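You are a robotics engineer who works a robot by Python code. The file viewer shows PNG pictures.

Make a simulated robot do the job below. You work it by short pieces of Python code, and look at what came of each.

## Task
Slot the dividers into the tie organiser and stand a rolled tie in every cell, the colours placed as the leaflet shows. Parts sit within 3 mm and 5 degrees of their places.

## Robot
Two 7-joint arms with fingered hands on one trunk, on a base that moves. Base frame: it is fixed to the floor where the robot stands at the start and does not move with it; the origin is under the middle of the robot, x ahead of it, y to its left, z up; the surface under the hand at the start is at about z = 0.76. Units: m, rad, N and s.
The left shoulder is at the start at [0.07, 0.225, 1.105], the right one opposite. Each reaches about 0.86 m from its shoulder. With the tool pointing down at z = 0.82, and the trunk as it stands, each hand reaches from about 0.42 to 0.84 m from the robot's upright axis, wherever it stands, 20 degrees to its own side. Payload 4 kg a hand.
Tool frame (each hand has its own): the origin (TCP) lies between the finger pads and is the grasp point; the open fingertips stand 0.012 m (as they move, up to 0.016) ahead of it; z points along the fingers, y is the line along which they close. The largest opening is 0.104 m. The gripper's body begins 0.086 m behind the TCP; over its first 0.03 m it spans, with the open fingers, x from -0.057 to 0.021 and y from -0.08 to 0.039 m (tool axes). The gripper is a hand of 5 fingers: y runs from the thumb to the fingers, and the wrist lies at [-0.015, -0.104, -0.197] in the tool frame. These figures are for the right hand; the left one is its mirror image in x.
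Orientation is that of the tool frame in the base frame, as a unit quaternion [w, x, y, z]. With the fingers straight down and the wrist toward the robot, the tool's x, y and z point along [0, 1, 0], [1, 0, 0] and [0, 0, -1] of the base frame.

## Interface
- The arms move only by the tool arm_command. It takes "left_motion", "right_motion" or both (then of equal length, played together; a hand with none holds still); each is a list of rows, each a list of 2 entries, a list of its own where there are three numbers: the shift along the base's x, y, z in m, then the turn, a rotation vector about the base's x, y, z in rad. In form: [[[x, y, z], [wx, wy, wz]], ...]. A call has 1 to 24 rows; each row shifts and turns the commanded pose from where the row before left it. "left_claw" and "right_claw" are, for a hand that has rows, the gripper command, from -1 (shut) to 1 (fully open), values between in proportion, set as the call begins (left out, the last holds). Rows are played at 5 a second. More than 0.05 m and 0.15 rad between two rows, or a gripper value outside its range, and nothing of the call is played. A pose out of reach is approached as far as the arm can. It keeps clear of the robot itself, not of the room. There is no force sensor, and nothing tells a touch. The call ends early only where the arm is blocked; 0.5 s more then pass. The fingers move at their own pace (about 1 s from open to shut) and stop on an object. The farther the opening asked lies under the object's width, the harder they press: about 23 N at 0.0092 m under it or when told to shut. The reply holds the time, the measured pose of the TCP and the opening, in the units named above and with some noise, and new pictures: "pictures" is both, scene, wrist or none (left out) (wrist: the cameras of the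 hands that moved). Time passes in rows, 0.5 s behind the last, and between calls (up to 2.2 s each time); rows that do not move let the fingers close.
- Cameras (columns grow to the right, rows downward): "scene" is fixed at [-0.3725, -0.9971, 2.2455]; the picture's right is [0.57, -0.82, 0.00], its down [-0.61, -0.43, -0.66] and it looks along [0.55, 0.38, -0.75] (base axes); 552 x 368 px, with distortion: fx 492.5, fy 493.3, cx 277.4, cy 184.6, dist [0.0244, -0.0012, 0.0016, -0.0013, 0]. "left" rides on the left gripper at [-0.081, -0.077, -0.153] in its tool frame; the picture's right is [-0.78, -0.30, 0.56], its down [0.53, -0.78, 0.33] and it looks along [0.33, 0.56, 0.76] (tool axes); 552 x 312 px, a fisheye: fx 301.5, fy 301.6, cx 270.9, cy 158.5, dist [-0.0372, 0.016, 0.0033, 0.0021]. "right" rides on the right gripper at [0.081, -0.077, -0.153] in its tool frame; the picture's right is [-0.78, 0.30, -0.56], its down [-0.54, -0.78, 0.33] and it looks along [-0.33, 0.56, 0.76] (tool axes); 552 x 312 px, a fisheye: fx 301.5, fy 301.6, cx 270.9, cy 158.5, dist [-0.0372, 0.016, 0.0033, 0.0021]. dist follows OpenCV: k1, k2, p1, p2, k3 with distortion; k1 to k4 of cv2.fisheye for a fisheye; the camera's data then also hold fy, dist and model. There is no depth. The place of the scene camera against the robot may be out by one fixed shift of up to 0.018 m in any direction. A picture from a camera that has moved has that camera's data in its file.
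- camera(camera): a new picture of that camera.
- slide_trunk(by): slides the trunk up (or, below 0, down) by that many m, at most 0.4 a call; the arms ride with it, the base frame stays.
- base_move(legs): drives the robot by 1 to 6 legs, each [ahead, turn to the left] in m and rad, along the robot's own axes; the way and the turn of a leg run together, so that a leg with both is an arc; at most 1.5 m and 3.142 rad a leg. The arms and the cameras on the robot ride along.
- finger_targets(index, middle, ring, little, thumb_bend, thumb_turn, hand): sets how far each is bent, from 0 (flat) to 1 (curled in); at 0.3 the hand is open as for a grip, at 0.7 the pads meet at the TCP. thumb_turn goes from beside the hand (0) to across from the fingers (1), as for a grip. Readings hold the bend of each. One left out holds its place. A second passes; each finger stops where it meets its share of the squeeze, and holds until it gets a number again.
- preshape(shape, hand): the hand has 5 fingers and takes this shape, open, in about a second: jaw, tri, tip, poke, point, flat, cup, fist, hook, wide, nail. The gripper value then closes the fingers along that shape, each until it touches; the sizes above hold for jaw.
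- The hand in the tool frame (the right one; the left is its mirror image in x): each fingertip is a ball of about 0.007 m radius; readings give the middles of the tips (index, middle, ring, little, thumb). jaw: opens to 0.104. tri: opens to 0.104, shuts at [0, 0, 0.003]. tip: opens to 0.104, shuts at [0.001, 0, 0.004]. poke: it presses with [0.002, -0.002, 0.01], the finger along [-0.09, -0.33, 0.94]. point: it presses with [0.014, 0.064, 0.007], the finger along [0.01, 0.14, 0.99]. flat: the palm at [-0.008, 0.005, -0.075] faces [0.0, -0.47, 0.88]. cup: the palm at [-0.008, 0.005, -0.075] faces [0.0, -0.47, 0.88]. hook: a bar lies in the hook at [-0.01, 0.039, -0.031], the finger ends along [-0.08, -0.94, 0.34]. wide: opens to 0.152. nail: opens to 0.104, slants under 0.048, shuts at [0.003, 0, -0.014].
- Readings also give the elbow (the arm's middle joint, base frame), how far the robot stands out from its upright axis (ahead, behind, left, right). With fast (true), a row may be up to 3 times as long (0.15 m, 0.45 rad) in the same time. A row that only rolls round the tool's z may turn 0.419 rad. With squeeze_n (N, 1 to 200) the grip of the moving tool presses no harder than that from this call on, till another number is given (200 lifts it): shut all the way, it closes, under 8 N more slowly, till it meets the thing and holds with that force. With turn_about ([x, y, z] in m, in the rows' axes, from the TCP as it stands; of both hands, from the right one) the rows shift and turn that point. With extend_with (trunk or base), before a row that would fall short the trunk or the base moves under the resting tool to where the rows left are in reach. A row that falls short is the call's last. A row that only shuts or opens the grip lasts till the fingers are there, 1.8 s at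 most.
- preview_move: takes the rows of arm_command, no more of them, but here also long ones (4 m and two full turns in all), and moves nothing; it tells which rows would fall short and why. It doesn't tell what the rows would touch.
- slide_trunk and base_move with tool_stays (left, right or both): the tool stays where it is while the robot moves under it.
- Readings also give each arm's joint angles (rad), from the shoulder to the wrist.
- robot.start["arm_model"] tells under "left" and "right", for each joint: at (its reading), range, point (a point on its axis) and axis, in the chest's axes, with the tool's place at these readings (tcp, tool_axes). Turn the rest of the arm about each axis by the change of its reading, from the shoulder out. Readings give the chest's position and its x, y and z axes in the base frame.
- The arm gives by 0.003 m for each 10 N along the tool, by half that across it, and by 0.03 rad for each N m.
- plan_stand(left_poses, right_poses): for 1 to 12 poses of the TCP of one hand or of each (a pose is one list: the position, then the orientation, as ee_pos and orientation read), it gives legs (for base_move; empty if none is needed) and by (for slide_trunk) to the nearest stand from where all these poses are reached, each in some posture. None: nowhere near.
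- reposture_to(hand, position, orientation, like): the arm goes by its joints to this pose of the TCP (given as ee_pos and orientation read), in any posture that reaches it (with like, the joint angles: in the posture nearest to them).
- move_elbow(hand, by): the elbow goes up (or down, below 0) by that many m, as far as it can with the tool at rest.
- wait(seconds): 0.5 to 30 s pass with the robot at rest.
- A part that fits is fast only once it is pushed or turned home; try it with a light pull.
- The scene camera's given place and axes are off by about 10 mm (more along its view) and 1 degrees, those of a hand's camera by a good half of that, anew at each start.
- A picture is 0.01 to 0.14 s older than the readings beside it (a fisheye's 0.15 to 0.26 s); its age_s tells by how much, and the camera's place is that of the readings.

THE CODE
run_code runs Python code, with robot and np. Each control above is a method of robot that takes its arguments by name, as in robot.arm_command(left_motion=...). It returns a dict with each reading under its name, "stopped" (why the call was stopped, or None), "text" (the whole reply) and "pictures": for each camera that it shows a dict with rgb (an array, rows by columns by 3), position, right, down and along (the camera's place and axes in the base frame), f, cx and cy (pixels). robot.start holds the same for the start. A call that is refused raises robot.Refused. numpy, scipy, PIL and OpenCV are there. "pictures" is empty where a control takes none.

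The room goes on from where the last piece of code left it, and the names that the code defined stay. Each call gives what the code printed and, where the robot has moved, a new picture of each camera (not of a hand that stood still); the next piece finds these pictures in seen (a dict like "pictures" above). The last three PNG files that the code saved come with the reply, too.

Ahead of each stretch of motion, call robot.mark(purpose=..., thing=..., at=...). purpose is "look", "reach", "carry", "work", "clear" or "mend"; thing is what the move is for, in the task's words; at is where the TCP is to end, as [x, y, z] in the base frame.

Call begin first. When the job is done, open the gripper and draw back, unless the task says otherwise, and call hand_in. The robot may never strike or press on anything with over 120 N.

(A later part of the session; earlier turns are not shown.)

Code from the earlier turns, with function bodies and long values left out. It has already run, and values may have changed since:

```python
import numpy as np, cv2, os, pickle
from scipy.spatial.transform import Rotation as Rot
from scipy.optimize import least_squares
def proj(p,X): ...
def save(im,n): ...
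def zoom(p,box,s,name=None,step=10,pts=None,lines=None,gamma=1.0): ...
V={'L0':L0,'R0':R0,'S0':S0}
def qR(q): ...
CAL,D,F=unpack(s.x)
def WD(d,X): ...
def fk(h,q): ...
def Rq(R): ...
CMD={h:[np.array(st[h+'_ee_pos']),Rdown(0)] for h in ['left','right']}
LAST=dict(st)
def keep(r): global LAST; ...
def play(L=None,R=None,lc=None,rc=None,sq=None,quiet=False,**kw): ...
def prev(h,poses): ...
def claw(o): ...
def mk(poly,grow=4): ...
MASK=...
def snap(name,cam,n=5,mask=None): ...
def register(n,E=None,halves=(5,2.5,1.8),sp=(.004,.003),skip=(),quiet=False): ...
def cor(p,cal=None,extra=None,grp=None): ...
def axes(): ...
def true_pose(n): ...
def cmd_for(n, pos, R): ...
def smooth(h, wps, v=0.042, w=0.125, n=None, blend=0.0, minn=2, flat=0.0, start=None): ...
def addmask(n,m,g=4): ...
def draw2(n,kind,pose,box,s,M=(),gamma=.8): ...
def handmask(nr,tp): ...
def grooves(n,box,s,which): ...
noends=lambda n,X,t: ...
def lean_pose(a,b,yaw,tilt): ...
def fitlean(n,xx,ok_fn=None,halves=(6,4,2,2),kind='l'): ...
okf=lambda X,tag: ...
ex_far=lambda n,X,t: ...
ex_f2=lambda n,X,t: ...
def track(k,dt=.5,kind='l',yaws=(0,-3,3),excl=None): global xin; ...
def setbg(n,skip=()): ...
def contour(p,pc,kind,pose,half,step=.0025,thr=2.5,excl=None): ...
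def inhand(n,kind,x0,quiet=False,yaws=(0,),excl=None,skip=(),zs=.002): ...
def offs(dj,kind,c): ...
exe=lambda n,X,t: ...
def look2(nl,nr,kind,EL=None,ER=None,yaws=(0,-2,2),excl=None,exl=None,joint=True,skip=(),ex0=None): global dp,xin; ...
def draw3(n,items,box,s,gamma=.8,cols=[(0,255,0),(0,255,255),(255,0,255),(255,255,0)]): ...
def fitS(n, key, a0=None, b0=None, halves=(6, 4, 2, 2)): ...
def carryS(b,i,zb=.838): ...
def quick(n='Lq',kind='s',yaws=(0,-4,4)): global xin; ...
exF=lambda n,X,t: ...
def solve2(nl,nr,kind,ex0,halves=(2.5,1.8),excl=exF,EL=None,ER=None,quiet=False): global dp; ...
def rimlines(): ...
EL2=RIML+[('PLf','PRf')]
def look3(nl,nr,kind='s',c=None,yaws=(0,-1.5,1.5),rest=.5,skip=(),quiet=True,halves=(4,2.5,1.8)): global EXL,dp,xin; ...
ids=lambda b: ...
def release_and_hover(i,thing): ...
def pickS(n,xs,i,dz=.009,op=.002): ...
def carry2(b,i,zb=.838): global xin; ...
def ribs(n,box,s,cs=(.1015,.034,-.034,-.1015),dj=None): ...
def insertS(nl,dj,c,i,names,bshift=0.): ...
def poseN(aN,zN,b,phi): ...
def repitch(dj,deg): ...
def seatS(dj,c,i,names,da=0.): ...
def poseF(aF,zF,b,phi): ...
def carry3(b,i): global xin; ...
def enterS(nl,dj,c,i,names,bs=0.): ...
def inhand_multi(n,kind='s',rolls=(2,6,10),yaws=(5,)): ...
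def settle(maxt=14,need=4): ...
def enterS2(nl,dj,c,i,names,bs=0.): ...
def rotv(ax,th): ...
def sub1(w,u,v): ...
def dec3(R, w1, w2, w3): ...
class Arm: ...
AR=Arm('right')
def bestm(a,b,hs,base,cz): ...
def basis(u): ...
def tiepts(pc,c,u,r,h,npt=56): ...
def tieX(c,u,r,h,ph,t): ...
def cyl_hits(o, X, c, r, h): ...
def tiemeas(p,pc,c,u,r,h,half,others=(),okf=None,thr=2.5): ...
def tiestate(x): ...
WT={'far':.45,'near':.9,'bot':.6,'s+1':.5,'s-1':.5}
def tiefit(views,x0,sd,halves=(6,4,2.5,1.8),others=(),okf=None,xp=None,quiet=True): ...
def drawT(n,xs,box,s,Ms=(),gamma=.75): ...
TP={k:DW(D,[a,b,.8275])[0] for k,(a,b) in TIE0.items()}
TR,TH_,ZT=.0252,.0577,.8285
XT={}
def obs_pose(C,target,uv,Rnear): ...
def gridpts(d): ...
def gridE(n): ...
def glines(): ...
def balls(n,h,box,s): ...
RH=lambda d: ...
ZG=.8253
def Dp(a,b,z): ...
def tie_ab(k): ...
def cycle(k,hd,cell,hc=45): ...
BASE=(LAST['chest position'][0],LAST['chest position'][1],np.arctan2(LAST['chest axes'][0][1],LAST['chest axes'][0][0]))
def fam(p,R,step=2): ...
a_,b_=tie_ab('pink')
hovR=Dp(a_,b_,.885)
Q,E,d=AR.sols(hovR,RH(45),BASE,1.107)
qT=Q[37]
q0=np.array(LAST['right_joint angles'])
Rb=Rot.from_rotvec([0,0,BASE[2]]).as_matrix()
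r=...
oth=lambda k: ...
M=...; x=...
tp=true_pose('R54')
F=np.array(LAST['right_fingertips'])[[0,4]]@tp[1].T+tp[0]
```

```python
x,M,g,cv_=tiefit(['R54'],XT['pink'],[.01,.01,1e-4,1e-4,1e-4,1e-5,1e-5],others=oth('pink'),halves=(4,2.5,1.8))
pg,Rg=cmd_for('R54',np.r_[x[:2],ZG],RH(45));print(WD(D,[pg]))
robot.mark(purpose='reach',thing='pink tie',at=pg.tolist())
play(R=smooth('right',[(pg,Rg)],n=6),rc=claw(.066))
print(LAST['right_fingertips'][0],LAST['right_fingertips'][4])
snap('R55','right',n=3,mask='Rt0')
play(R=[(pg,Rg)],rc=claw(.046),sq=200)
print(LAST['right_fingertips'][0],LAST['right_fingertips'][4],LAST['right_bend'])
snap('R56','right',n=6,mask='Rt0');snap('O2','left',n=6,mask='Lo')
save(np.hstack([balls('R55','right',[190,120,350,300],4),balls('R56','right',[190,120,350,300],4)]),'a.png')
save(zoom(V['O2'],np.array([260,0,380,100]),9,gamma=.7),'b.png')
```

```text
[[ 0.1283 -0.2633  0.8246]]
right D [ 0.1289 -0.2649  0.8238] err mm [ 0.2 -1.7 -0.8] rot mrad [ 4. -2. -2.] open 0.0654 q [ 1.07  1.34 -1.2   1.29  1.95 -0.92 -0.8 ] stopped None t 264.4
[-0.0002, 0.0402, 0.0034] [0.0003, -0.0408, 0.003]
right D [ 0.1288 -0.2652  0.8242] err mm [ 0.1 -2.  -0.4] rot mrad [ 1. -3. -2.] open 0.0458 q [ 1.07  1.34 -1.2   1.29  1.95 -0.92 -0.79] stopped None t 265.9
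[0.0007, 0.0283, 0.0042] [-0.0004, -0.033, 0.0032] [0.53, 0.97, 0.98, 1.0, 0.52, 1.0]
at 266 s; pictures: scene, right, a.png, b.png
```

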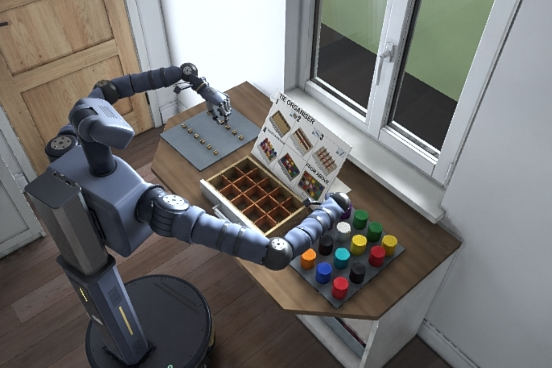

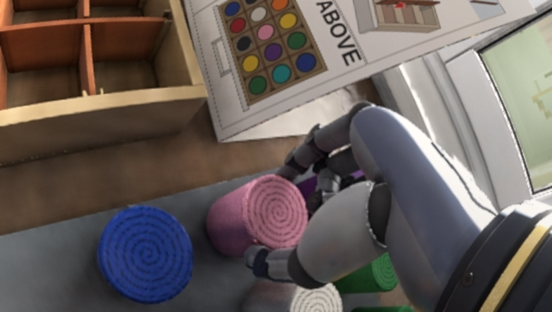

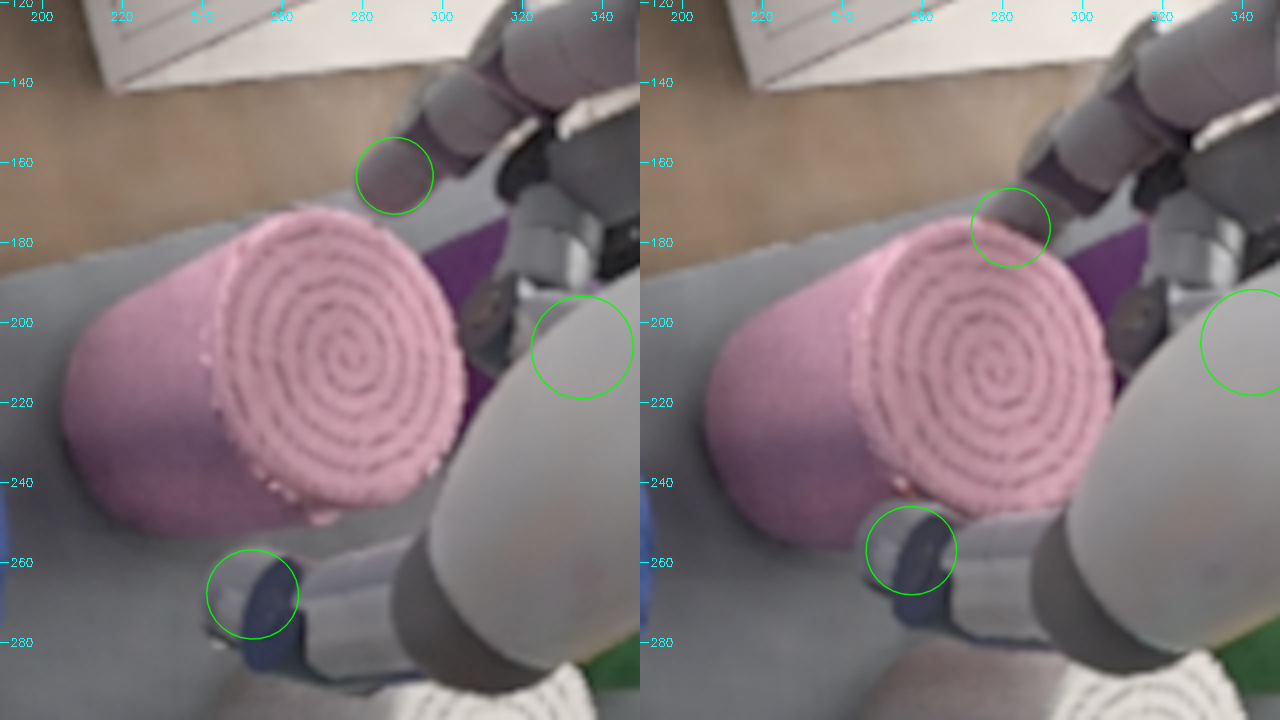

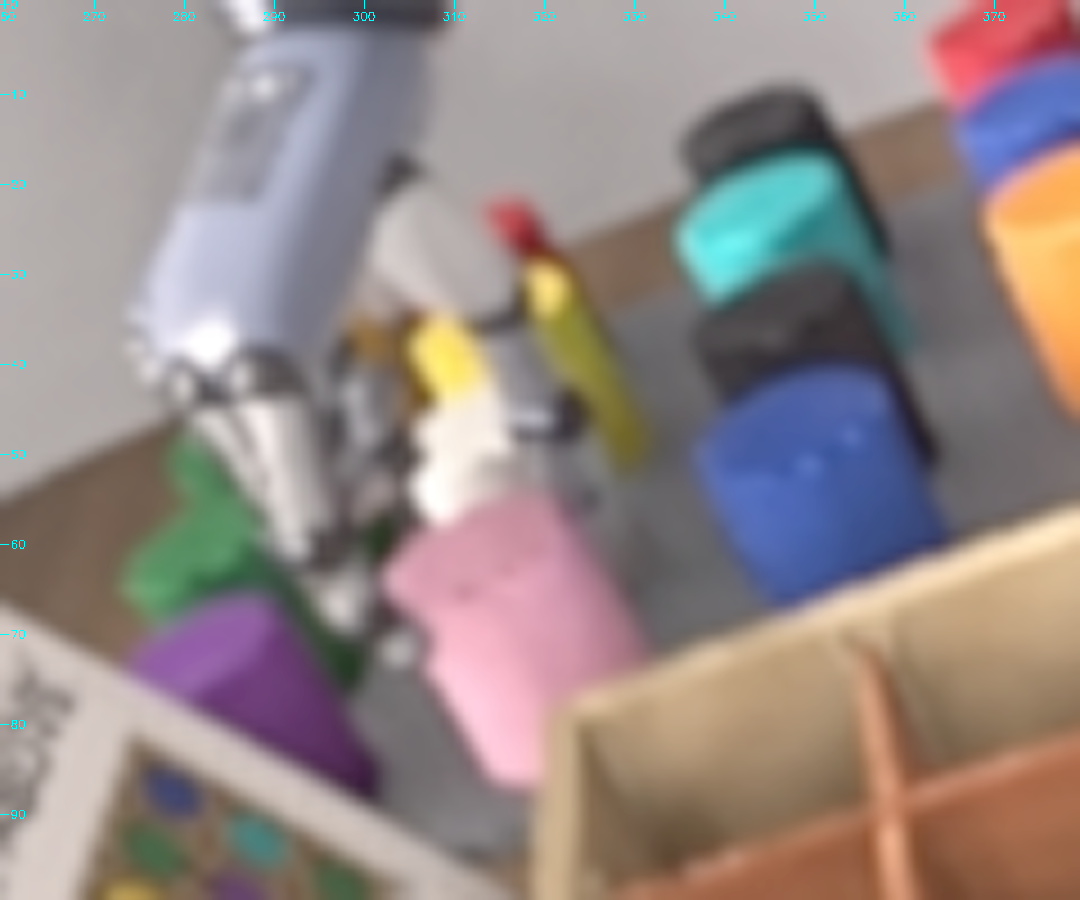

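```python
MASK['Rg']=mk([[(243,252),(249,244),(265,243),(272,247),(295,246),(303,225),(308,205),(308,188),(316,168),(304,177),(290,178),(274,172),(284,153),(310,122),(350,104),(372,100),(552,215),(552,312),(400,312),(385,262),(330,290),(300,286),(255,281),(243,264)]],2)
PLACED={}
def tiesil(pc,x,zmin=None):
    c,u,r,h=tiestate(x);ph=np.linspace(0,2*np.pi,40);hh=h if zmin is None else min(h,max(c[2]-zmin,0))
    uv=proj(pc,np.vstack([tieX(c,u,r+.002,hh,ph,np.full(40,t)) for t in (0,1)]));m=np.zeros((312,552),np.uint8)
    if ((c-pc['position'])@pc['along'])>.05: cv2.fillConvexPoly(m,cv2.convexHull(uv.round().astype(np.int32)),1)
    return m
def handmaskR(n,tp,F):
    m=np.zeros((312,552),np.uint8);pc=cor(V[n]);F=np.array(F)
    def hull(balls):
        Q=[np.array(c)+r*np.array(d) for c,r in balls for d in ((1,0,0),(-1,0,0),(0,1,0),(0,-1,0),(0,0,1),(0,0,-1),(.7,.7,0),(.7,-.7,0),(-.7,.7,0),(-.7,-.7,0))]
        cv2.fillConvexPoly(m,cv2.convexHull(proj(pc,tp[0]+np.array(Q)@tp[1].T).round().astype(np.int32)),1)
    hull([(F[0],.008),(F[0]+[0,.016,-.025],.011)]);hull([(F[0]+[0,.016,-.025],.011),([.008,.035,-.075],.016)])
    hull([(F[4],.009),(F[4]+[0,-.006,-.035],.014)]);hull([(F[4]+[0,-.006,-.035],.014),([0,-.04,-.09],.022)])
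    hull([([x_,y_,z_],.014) for x_ in (-.012,-.045) for y_,z_ in ((0,-.042),(.03,-.045),(.03,-.08))])
    hull([([x_,y_,z_],.012) for x_ in (-.046,.012) for y_,z_ in ((.03,-.08),(-.06,-.11),(-.03,-.2),(-.14,-.17),(-.12,-.24))])
    hull([([.081,-.077,-.153],.03),([0,-.1,-.19],.02)])
    return m
EXR=np.zeros(6);EXO=V['O0']['ex'].copy()
def toTool(x,tp):
    c,u,r,h=tiestate(x);return tp[1].T@(c-tp[0]),tp[1].T@u
def fromTool(th,tp):
    c=tp[0]+tp[1]@th[0];u=tp[1]@th[1];return np.r_[c,u[0]/u[2],u[1]/u[2],TR,TH_]
def tiereport(x,cell=None,lab=''):
    c,u,r,h=tiestate(x);T,Bm=WD(D,[c,c-h*u]);o=np.r_[cell,0] if cell is not None else 0
    print(lab,'top',((T-o)*1000).round(1),'bottom',((Bm-o)*1000).round(1),'tilt',round(np.degrees(np.arccos(u[2])),1))
def regviews(nr,no,x,quiet=True):
    global EXR,EXO
    tp=true_pose(nr)
    for n in (nr,no):
        if n is None: continue
        pc=cor(V[n]);base=MASK['Lo'] if n==no else V[n]['tmask'];V[n]['mask']=base.copy()
        if n==no: addmask(n,handmaskR(n,tp,V[nr]['rd']['right_fingertips']),1);V[n]['tmask']=V[n]['mask'].copy()
        if x is not None: addmask(n,tiesil(pc,x,.82),2)
        for q in PLACED.values(): addmask(n,tiesil(pc,q,.8205),1)
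        register(n,E=EL2+gridE(n),sp=(.004,.003),halves=(3.5,2.5,1.8) if n==nr else (2,1.8),quiet=quiet)
    EXR=V[nr]['ex'].copy()
    if no: EXO=V[no]['ex'].copy()
def okabove(pc,X,tag): 
    # hidden by the grid or the rim?
    z=X[:,2];o=pc['position'];ok=z>.826;lo=~ok
    return ok
NV=[60]
def lookT(th,cell,rest=.5,quiet=True,tilt_sd=.05):
    if rest: keep(robot.wait(seconds=rest))
    NV[0]+=1;nr,no='R%d'%NV[0],'O%d'%NV[0]
    snap(nr,'right',n=5,mask='Rg');snap(no,'left',n=5,mask='Lo');V[nr]['tmask']=MASK['Rg'];V[nr]['ex']=EXR.copy();V[no]['ex']=EXO.copy()
    x=fromTool(th,true_pose(nr));regviews(nr,no,x,quiet);tp=true_pose(nr);x=fromTool(th,tp)
    x,M,g,cv_=tiefit([nr,no],x,[.004,.004,.004,tilt_sd,tilt_sd,.0004,.0006],halves=(5,3,2,1.8),okf=okabove,quiet=quiet)
    th=toTool(x,tp);tiereport(x,cell,'tie');print('  in hand',(th[0]*1000).round(1),np.degrees(th[1][:2]).round(1),'r,h',(x[5:]*1000).round(1),'good',g,'exR',(EXR*1000).round(1),'exO',(EXO*1000).round(1))
    return x,th,M,nr,no
def pics(x,M,nr,no,cell):
    u=proj(cor(V[no]),Dp(*cell,.85))[0].astype(int);bx=[max(u[0]-60,0),max(u[1]-60,0),u[0]+60,u[1]+45]
    A=drawT(nr,[x],[140,120,340,312],4,[M]);B_=drawT(no,[x],bx,7,[M]);H=max(len(A),len(B_));pad=lambda I:np.vstack([I,np.zeros((H-len(I),I.shape[1],3),np.uint8)])
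    save(np.hstack([pad(A),pad(B_)]),'a.png')
V['R56']['tmask']=MASK['Rg'];V['R56']['ex']=V['R54']['ex'].copy()
x,M,g,cv_=tiefit(['R56'],XT['pink'],[.01,.01,1e-4,.03,.03,.0004,.0006],others=oth('pink'),halves=(4,2.5,1.8),quiet=False)
th=toTool(x,true_pose('R56'));print((th[0]*1000).round(1),np.degrees(th[1][:2]).round(1),x[5:])
del TP['pink'];cell=(0,0)
def carryT(cell,th,hc=45,zh=.8905):
    c0,R0=CMD['right'];R=RH(hc);off=R@th[0];off[2]=0;tgt=Dp(*cell,zh)-off
    tgt=tgt-np.r_[EXR[3:5],0]*0
    d=tgt-c0;d[2]=0;L=np.linalg.norm(d);d/=L
    return smooth('right',[(c0+[0,0,.085],R0),(np.r_[(tgt-d*.02)[:2],.912],R),(tgt,R)],v=.04,blend=.55,flat=.3)
P=carryT(cell,th);txt=prev('right',P).split('\n')[0];print(len(P),txt);assert 'every row' in txt
print((WD(D,[p for p,R in P])*1000).round(0).tolist())
```

```text
R56 [('bot', 23, -0.04), ('far', 10, 0.09), ('near', 15, 0.04), ('s-1', 14, -0.13)]
[-1.2  0.  -1.9] [-1.   1.7] [0.0254 0.0578]
13 every row is in reach
[[128.0, -263.0, 831.0], [128.0, -263.0, 851.0], [128.0, -263.0, 883.0], [122.0, -251.0, 908.0], [106.0, -218.0, 910.0], [89.0, -183.0, 910.0], [72.0, -148.0, 911.0], [55.0, -113.0, 911.0], [38.0, -78.0, 911.0], [20.0, -43.0, 912.0], [8.0, -17.0, 906.0], [1.0, -3.0, 895.0], [-1.0, 1.0, 891.0]]
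at 266 s; pictures: scene
```

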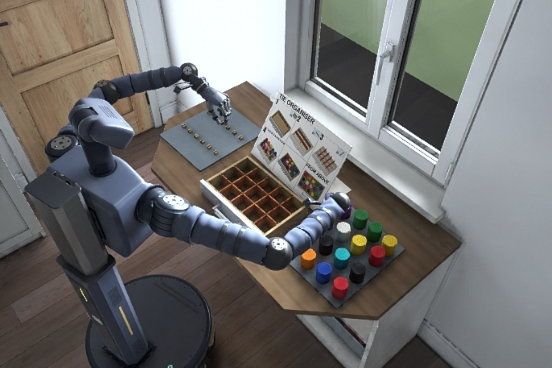

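```python
robot.mark(purpose='carry',thing='pink tie',at=Dp(0,0,ZG).tolist())
c0,R0=CMD['right']
play(R=smooth('right',[(c0+[0,0,.075],R0)],n=6))
print(LAST['right_fingertips'][0],LAST['right_fingertips'][4])
snap('R57','right',n=5,mask='Rg');V['R57']['tmask']=MASK['Rg'];V['R57']['ex']=V['R54']['ex'].copy()
tp=true_pose('R57');x=fromTool(th,tp)
x,M,g,cv_=tiefit(['R57'],x,[.004,.004,.002,.05,.05,.0002,.0003],halves=(4,2.5,1.8),quiet=False)
th2=toTool(x,tp);print((th2[0]*1000).round(1),np.degrees(th2[1][:2]).round(1),x[5:])
save(np.hstack([balls('R56','right',[190,120,350,300],4),drawT('R57',[x],[190,120,350,300],4,[M])]),'a.png')
```

```text
right D [ 0.1279 -0.2628  0.8998] err mm [-0.3  0.5  0.2] rot mrad [ 1. -3. -2.] open 0.0458 q [ 1.19  1.37 -1.13  1.33  1.87 -1.09 -0.69] stopped None t 267.6
[-0.0003, 0.0294, 0.0055] [0.0001, -0.0344, 0.003]
   R57 [('bot', 23, 0.14), ('far', 11, 0.07), ('near', 16, 0.03), ('s-1', 14, -0.2)]
[-1.  -1.  -2.2] [-0.3  1.9] [0.0253 0.0577]
at 268 s; pictures: scene, right, a.png
```

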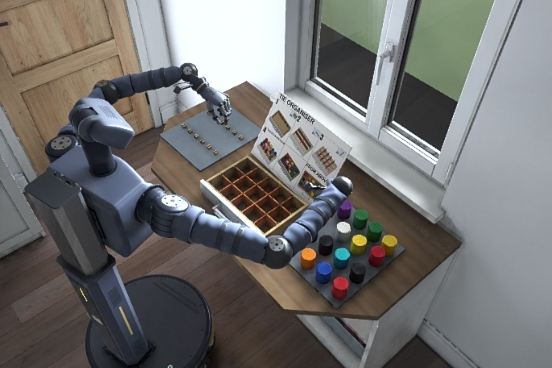

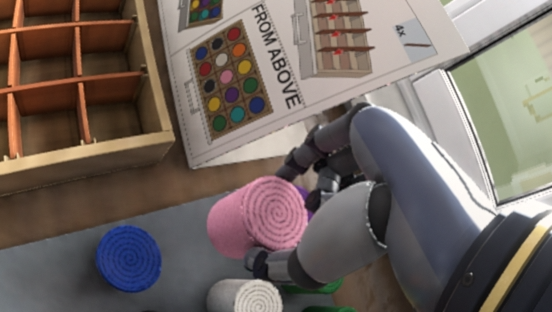

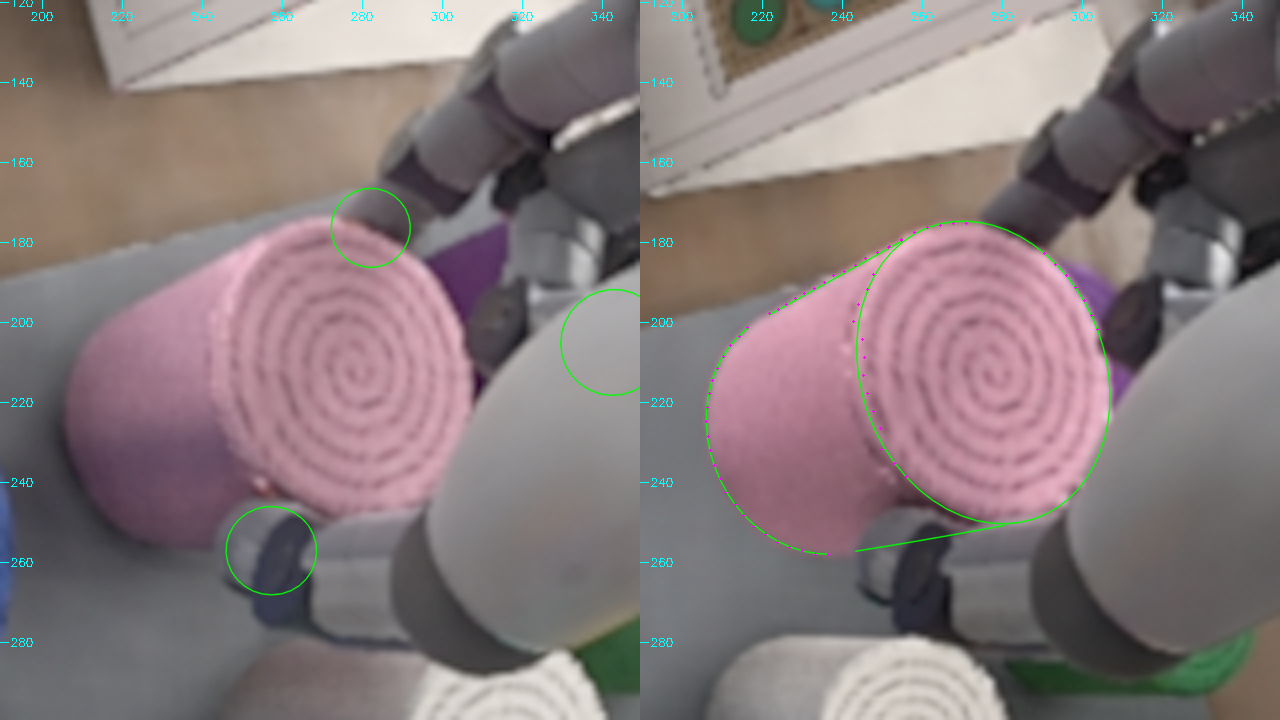

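```python
th=th2;R=RH(45);off=R@th[0];off[2]=0;tgt=Dp(0,0,.8905)-off;c0,R0=CMD['right']
P=smooth('right',[(c0*.8+tgt*.2+[0,0,.012],R),(np.r_[(c0*.08+tgt*.92)[:2],.91],R),(tgt,R)],v=.04,blend=.5,flat=.3)
play(R=P)
EXR=V['R54']['ex'].copy()
x,th,M,nr,no=lookT(th,cell,quiet=False);pics(x,M,nr,no,cell)
save(zoom(cor(V[nr]),np.array([0,0,400,312]),3,lines=glines(),step=20,gamma=.7),'b.png')
I=V[no]['rgb'].copy();I[V[no]['mask'][:312]]//=2;save(cv2.resize(I,None,fx=2,fy=2),'c.png')
```

```text
right D [-0.      0.0014  0.892 ] err mm [-0.1 -0.   1.5] rot mrad [-1. -2. -0.] open 0.0458 q [ 1.23  1.23 -1.24  2.16  1.22 -1.04  0.44] stopped None t 270.0
R61 ex [ 3.4  3.1  6.8  1.5 -0.1 -0.8] sd [1.7 1.9 1.  0.2 0.2 0.2]
R61 [('BLi-BRi', 27, 0.07), ('FLi-FRi', 57, -0.15), ('BLi-FLi', 41, -0.18), ('BLo-FLo', 45, 0.03), ('PLf-PRf', 52, 0.39), ('s0+N-s0+F', 41, 0.06), ('s1+N-s1+F', 29, 0.01), ('s2-N-s2-F', 22, -0.01), ('s3-N-s3-F', 8, -0.85), ('l0+L-l0+R', 30, -0.35), ('l1+L-l1+R', 52, -0.02)]
O61 ex [ 3.2 -1.5 -1.6 -2.   0.8  0.4] sd [1.8 2.2 1.3 0.6 0.4 0.7]
O61 [('BLi-BRi', 33, 0.03), ('FLi-FRi', 19, 0.44), ('BLi-FLi', 39, 0.11), ('BRi-FRi', 10, -0.08), ('BLo-FLo', 24, 0.53), ('BRo-FRo', 10, 0.59), ('PLf-PRf', 42, -0.57), ('s0-N-s0-F', 32, 0.4), ('s1-N-s1-F', 29, 0.21), ('s2-N-s2-F', 16, 0.23), ('s3-N-s3-F', 7, -0.33), ('l0+L-l0+R', 14, -0.01), ('l1+L-l1+R', 30, 0.19)]
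   R61 [('bot', 23, 0.07), ('far', 12, -0.03), ('near', 16, 0.27), ('s-1', 14, 0.11)]
   O61 [('bot', 25, -0.09), ('far', 19, -0.12), ('near', 13, -0.02), ('s+1', 14, -0.15), ('s-1', 6, -0.23)]
tie top [ -0.3  -0.1 894.9] bottom [  0.2  -0.1 837. ] tilt 0.5
  in hand [ 0.2 -3.1 -3.3] [ 0.5 -0.2] r,h [25.7 57.9] good [57, 67] exR [ 3.4  3.1  6.8  1.5 -0.1 -0.8] exO [ 3.2 -1.5 -1.6 -2.   0.8  0.4]
at 271 s; pictures: scene, right, a.png, b.png, c.png
```

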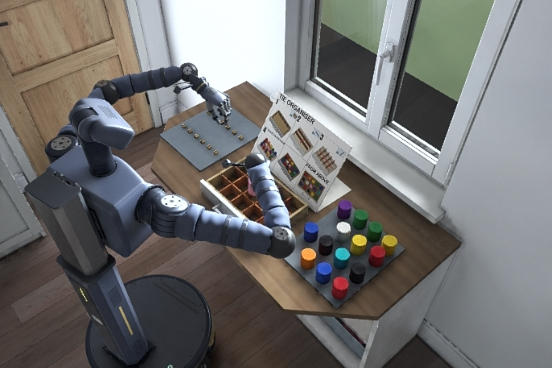

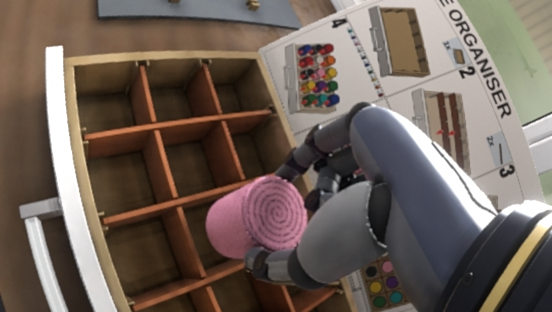

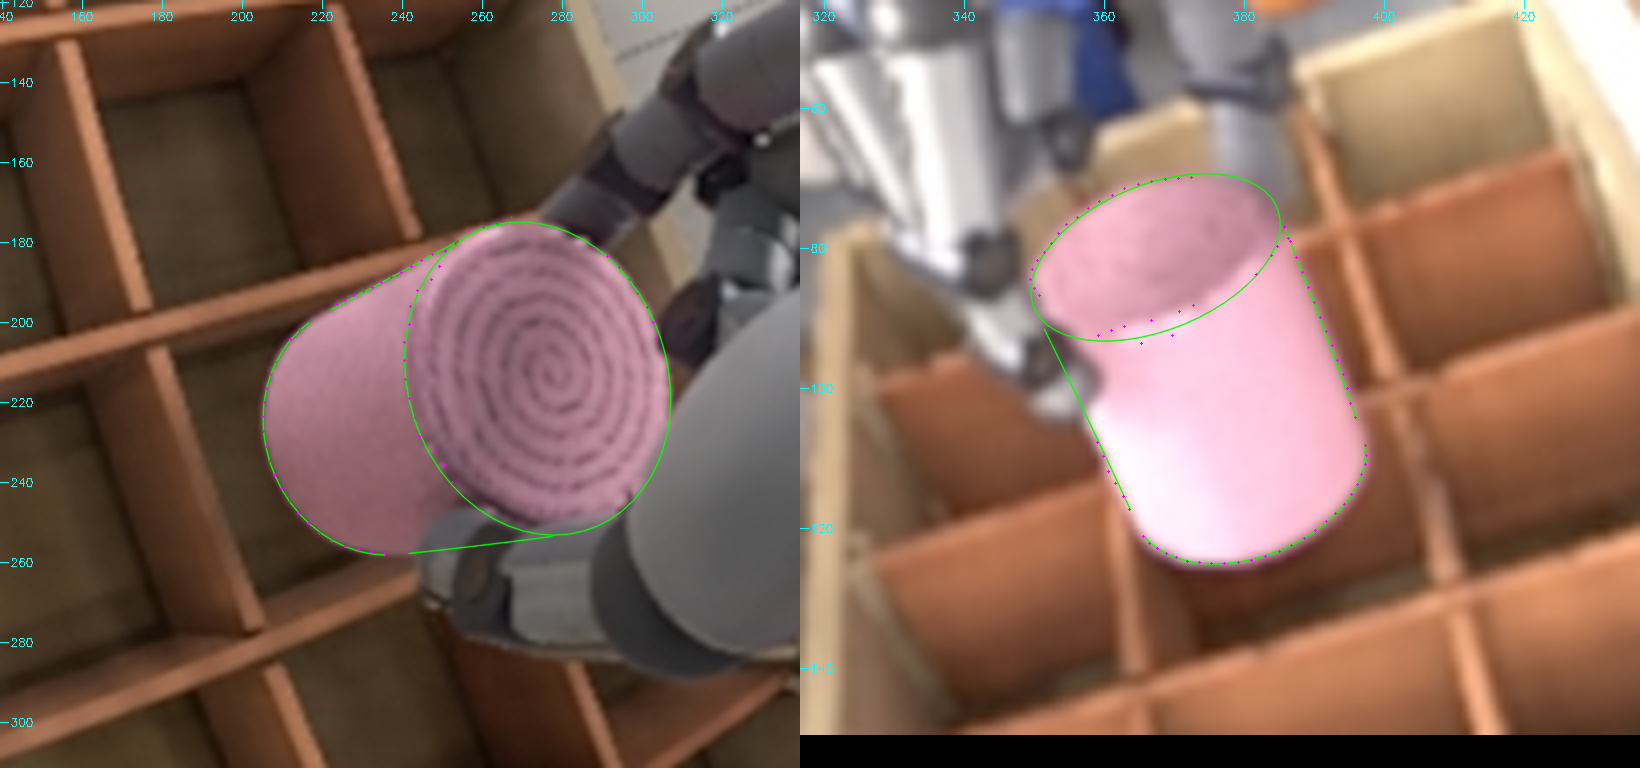

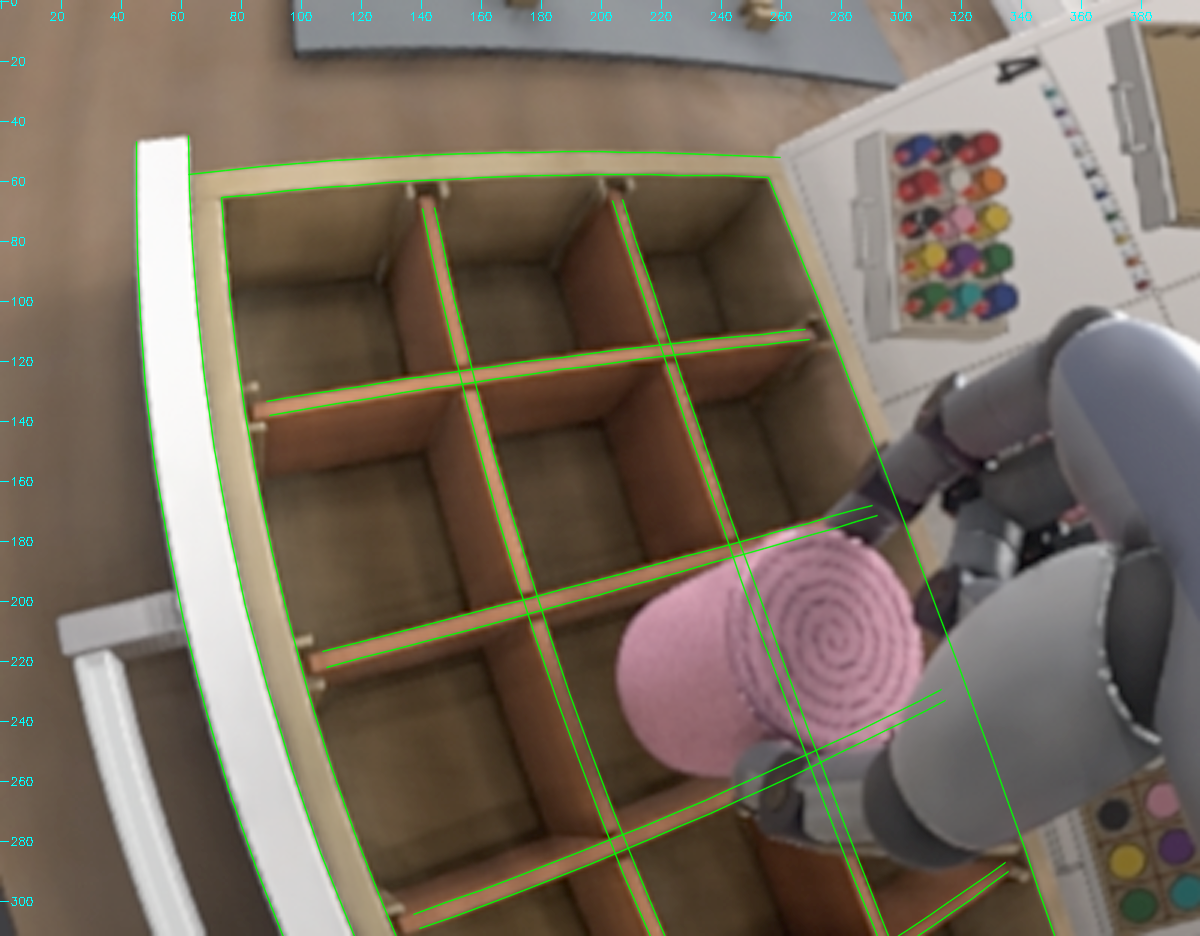

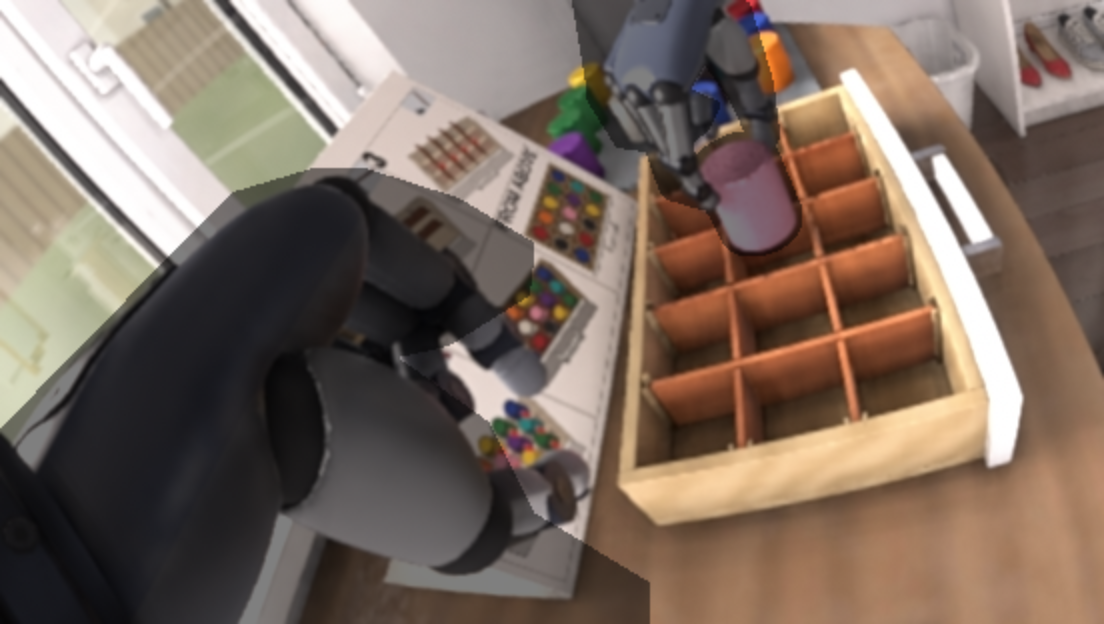

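```python
def tiefit(views,x0,sd,halves=(6,4,2.5,1.8),others=(),okf=None,xp=None,quiet=True,asym=True):
    x=np.array(x0,float);xp=x.copy() if xp is None else np.array(xp,float);sd=np.array(sd,float);PC={n:cor(V[n]) for n in views}
    for half in halves:
        M=[(n,)+tiemeas(V[n],PC[n],*tiestate(x),half,others,okf) for n in views];M=[m for m in M if len(m[1])]
        SG=[np.array([WT[t]*max(1,np.sqrt((m[5]==t).sum()/8)) for t in m[5]]) for m in M]
        def f(x,parts=False):
            st=tiestate(x);r=[((proj(PC[n],tieX(*st,ph,t))-uv)*nr).sum(1) for n,ph,t,uv,nr,tag in M]
            if parts: return r
            c=max(.5,half/4);o=[]
            for e,sg in zip(r,SG):
                g=e/np.sqrt(np.sqrt(1+(e/c)**2))
                if asym and half<3.1: g=np.where(e<0,e/np.sqrt(1+(e/(.8*c))**2),g)
                o.append(g/sg)
            return np.concatenate(o+[(x-xp)/sd])
        s=least_squares(f,x,x_scale=[.001,.001,.001,.01,.01,.001,.001]);x=s.x
    rr=f(x,True);good=[int((np.abs(e)<.7).sum()) for e in rr];cov=np.sqrt(np.diag(np.linalg.inv(s.jac.T@s.jac)))
    if not quiet:
        for m,e in zip(M,rr): print('  ',m[0],[(str(t),int((m[5]==t).sum()),round(float(np.median(e[m[5]==t])),2)) for t in sorted(set(m[5]))])
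    return x,M,good,cov
WT['near']=1.4
for r0 in (.0246,.025,.0254):
    x0=x.copy();x0[5]=r0;x0[6]=.058
    x1,M1,g,cv_=tiefit([nr,no],x0,[.004,.004,.004,.05,.05,.00005,.0006],halves=(4,3,2.5,2),okf=okabove,quiet=False);tiereport(x1,cell,str(r0));print(g,x1[5:])
    if r0==.025: pics(x1,M1,nr,no,cell)
```

```text
R61 [('bot', 23, -0.14), ('far', 12, -0.15), ('near', 16, 0.1), ('s-1', 14, -0.01)]
   O61 [('bot', 25, -1.1), ('far', 20, 0.02), ('near', 18, 0.61), ('s+1', 14, -0.17), ('s-1', 5, -1.73)]
0.0246 top [ -0.9   0.7 896.7] bottom [ -1.6   0.8 838.6] tilt 0.7
[44, 50] [0.0246 0.0581]
   R61 [('bot', 23, -0.04), ('far', 12, -0.28), ('near', 17, -0.67), ('s-1', 14, -0.01)]
   O61 [('bot', 25, -0.68), ('far', 20, -0.04), ('near', 19, 0.96), ('s+1', 14, -0.17), ('s-1', 7, -1.23)]
0.025 top [ -0.9   0.3 896. ] bottom [ -0.8   0.5 837.8] tilt 0.2
[49, 52] [0.025  0.0582]
   R61 [('bot', 23, -0.01), ('far', 12, -0.27), ('near', 16, 0.14), ('s-1', 14, -0.01)]
   O61 [('bot', 25, -0.2), ('far', 20, -0.1), ('near', 18, 1.3), ('s+1', 14, -0.14), ('s-1', 6, -0.61)]
0.0254 top [ -0.7  -0.2 895.3] bottom [ -0.1   0.2 837. ] tilt 0.7
[57, 66] [0.0254 0.0583]
at 271 s; pictures: a.png
```

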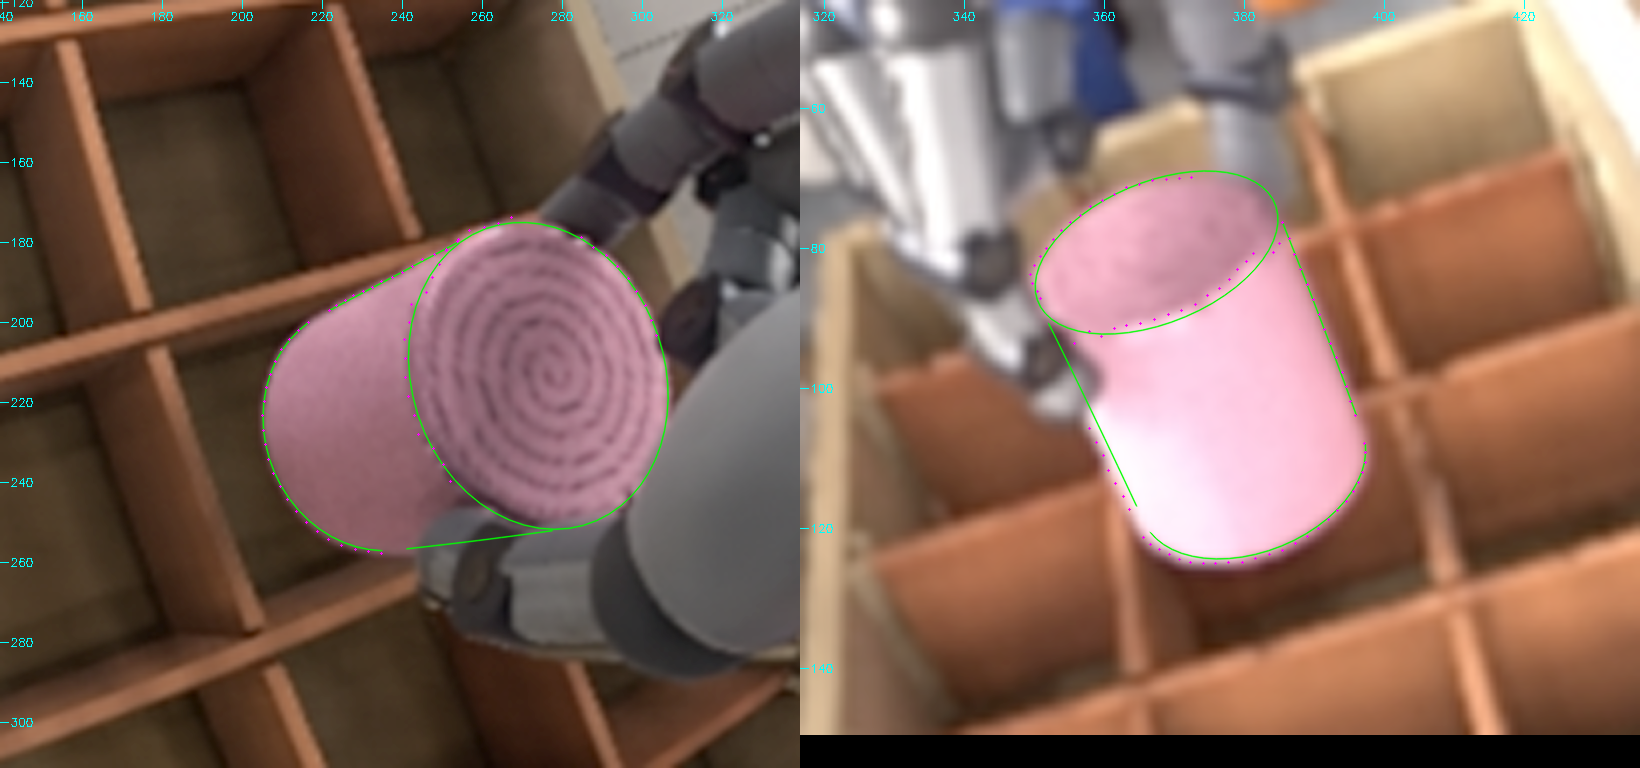

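```python
tiefit.__defaults__=((6,4,2.5,1.8),(),None,None,True,False);WT['near']=1.2
def downT(x,nr,cell,ztop=.8278,level=True):
    c,u,r,h=tiestate(x);cp,cR=V[nr]['cmd']
    dR=Rot.align_vectors([[0,0,1.]],[u])[0].as_matrix() if level and u[2]<np.cos(np.radians(1.2)) else np.eye(3)
    mid=c-.6*h*u;tgt=Dp(*cell,ztop-.6*h)
    return tgt+dR@(cp-mid),dR@cR
t=downT(x,nr,cell);print(WD(D,[CMD['right'][0],t[0]]))
play(R=smooth('right',[t],n=7))
x,th,M,nr,no=lookT(th,cell,tilt_sd=.005);pics(x,M,nr,no,cell)
print(LAST['right_fingertips'][0],LAST['right_fingertips'][4])
save(zoom(V[nr],np.array([180,120,360,300]),6,gamma=.6),'b.png')
```

```text
[[0.     0.0014 0.8905]
 [0.     0.0015 0.8234]]
right D [0.0003 0.0022 0.8254] err mm [0.4 0.6 2. ] rot mrad [ 1. -3. -0.] open 0.0458 q [ 1.14  1.21 -1.35  2.13  1.06 -0.9   0.48] stopped None t 272.1
tie top [ -2.1   1.6 830.1] bottom [ -1.8   1.6 772.4] tilt 0.3
  in hand [ 1.  -3.3 -5. ] [ 0.5 -0.3] r,h [25.  57.7] good [22, 28] exR [ 3.2  5.   7.3  0.8  0.2 -1. ] exO [ 2.9 -1.5 -1.  -2.   0.8  0.3]
[-0.0003, 0.0294, 0.0055] [0.0001, -0.0344, 0.003]
at 273 s; pictures: scene, right, a.png, b.png
```

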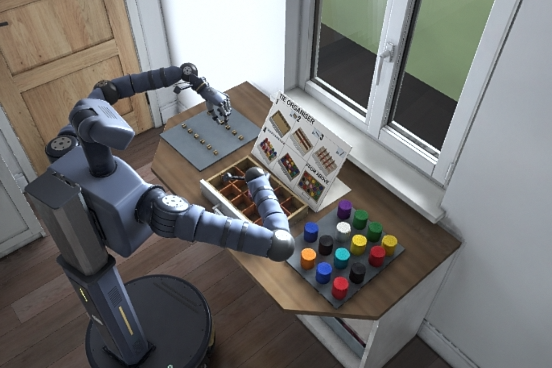

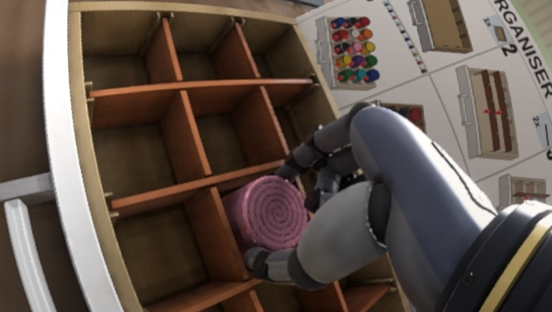

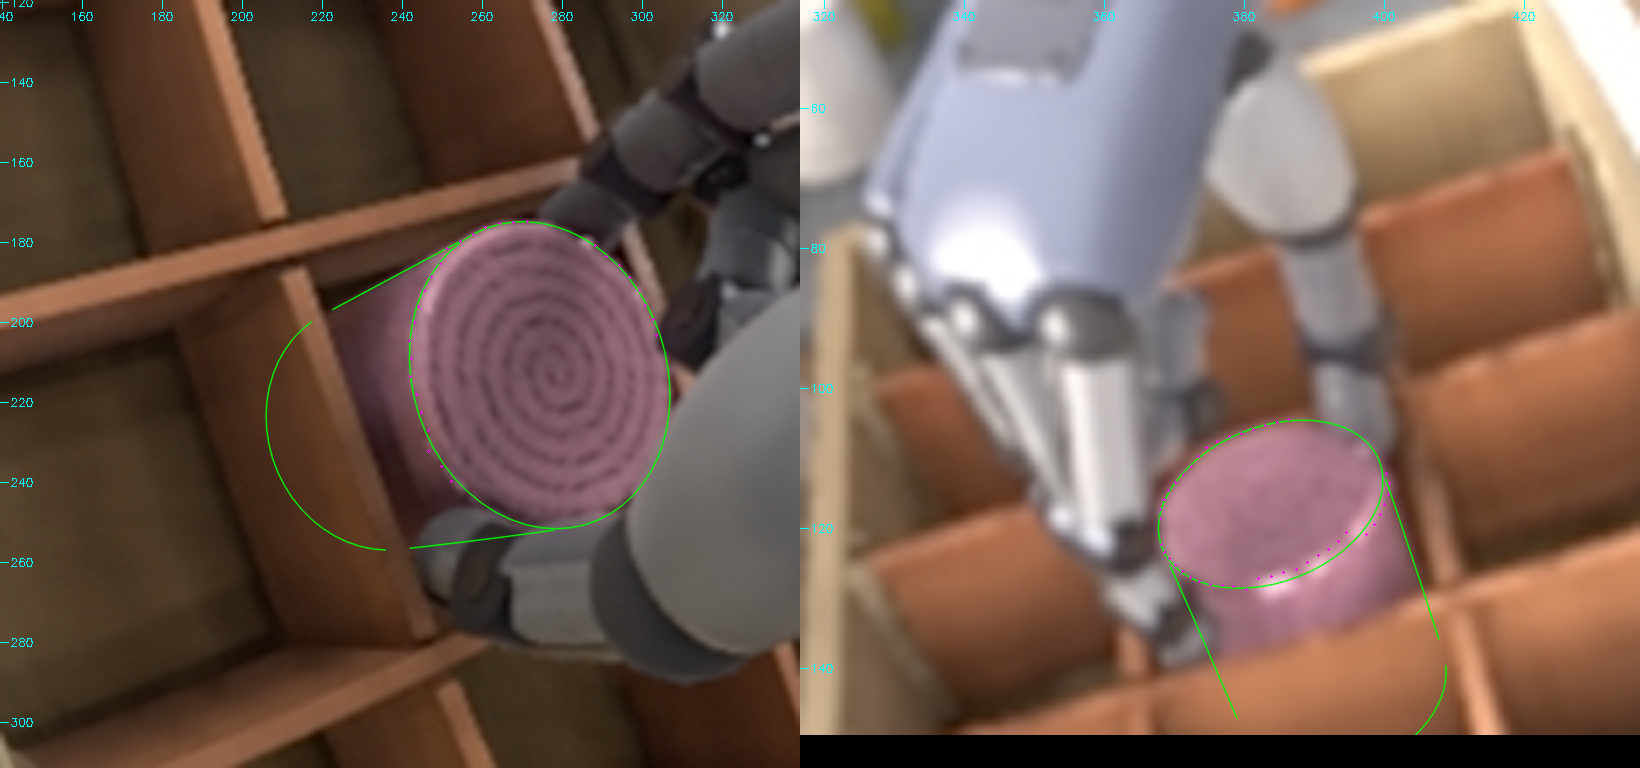

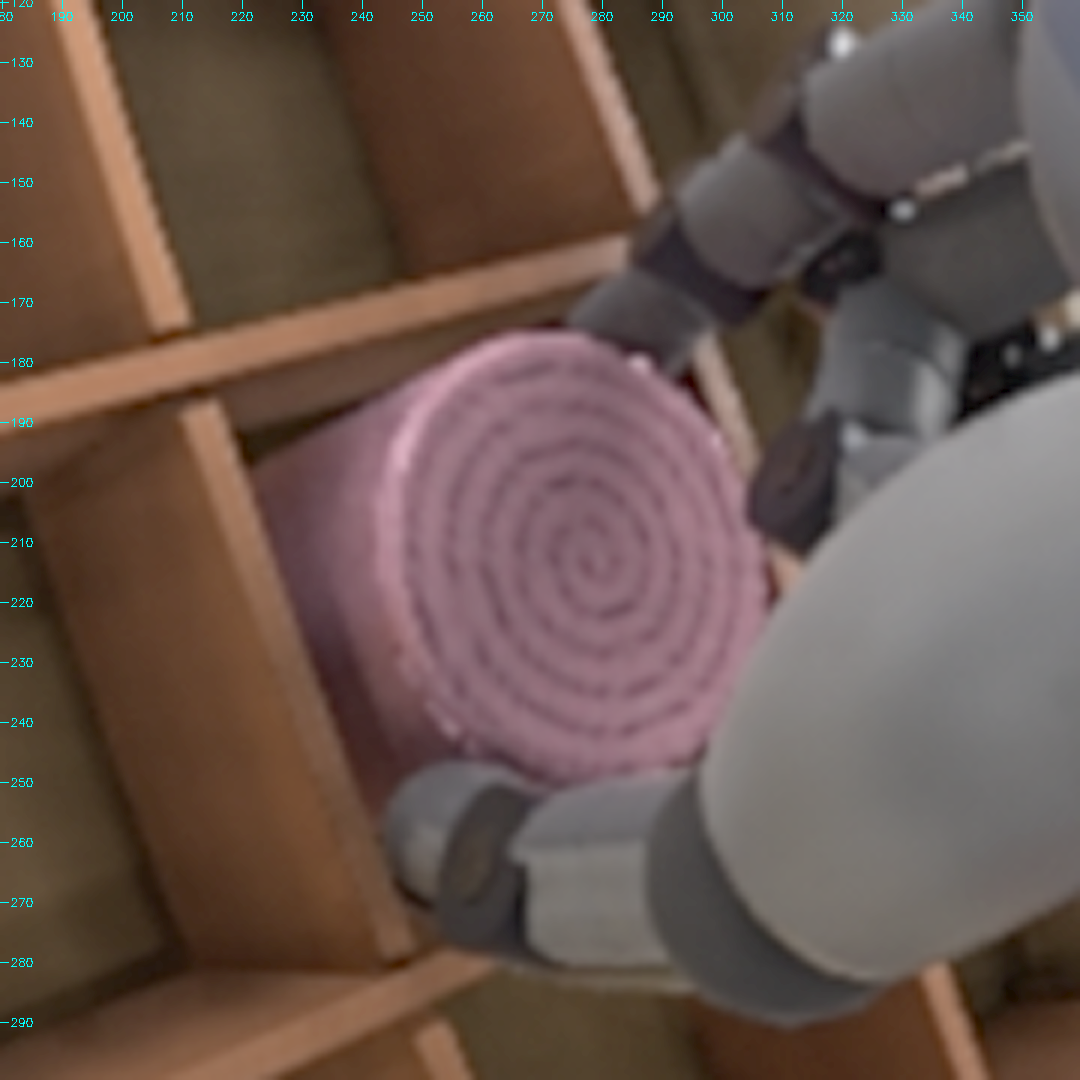

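```python
ea,eb,ez=axes();c0,R0=CMD['right']
t=(c0-.0003*ea-.0027*eb,R0)
play(R=[t])
robot.mark(purpose='clear',thing='pink tie',at=t[0].tolist())
play(R=[t],rc=claw(.056))
print(LAST['right_fingertips'][0],LAST['right_fingertips'][4])
x,th_,M,nr,no=lookT((np.array([.0005,-.001,-.0035]),th[1]),cell,rest=0,tilt_sd=.002);pics(x,M,nr,no,cell)
save(zoom(V[nr],np.array([180,120,360,300]),6,gamma=.6),'b.png')
```

```text
right D [-0.0008 -0.0019  0.8238] err mm [-0.7 -0.5  0.4] rot mrad [ 3. -4. -3.] open 0.0458 q [ 1.13  1.22 -1.35  2.13  1.06 -0.89  0.47] stopped None t 273.2
right D [0.0011 0.0006 0.8253] err mm [1.7 1.5 1.9] rot mrad [ 3. -4. -1.] open 0.0565 q [ 1.13  1.22 -1.35  2.13  1.06 -0.89  0.47] stopped None t 274.5
[-0.0002, 0.0339, 0.0058] [0.0001, -0.0361, 0.0038]
tie top [ -0.6  -1.3 828.6] bottom [ -0.2  -1.3 770.9] tilt 0.3
  in hand [ 0.3 -3.1 -3.6] [ 0.5 -0.3] r,h [25.4 57.7] good [19, 31] exR [ 3.3  6.5  6.5 -0.1  0.3  0.1] exO [ 3.7  0.3 -1.4 -1.4  0.4 -0.1]
at 275 s; pictures: scene, right, a.png, b.png
```

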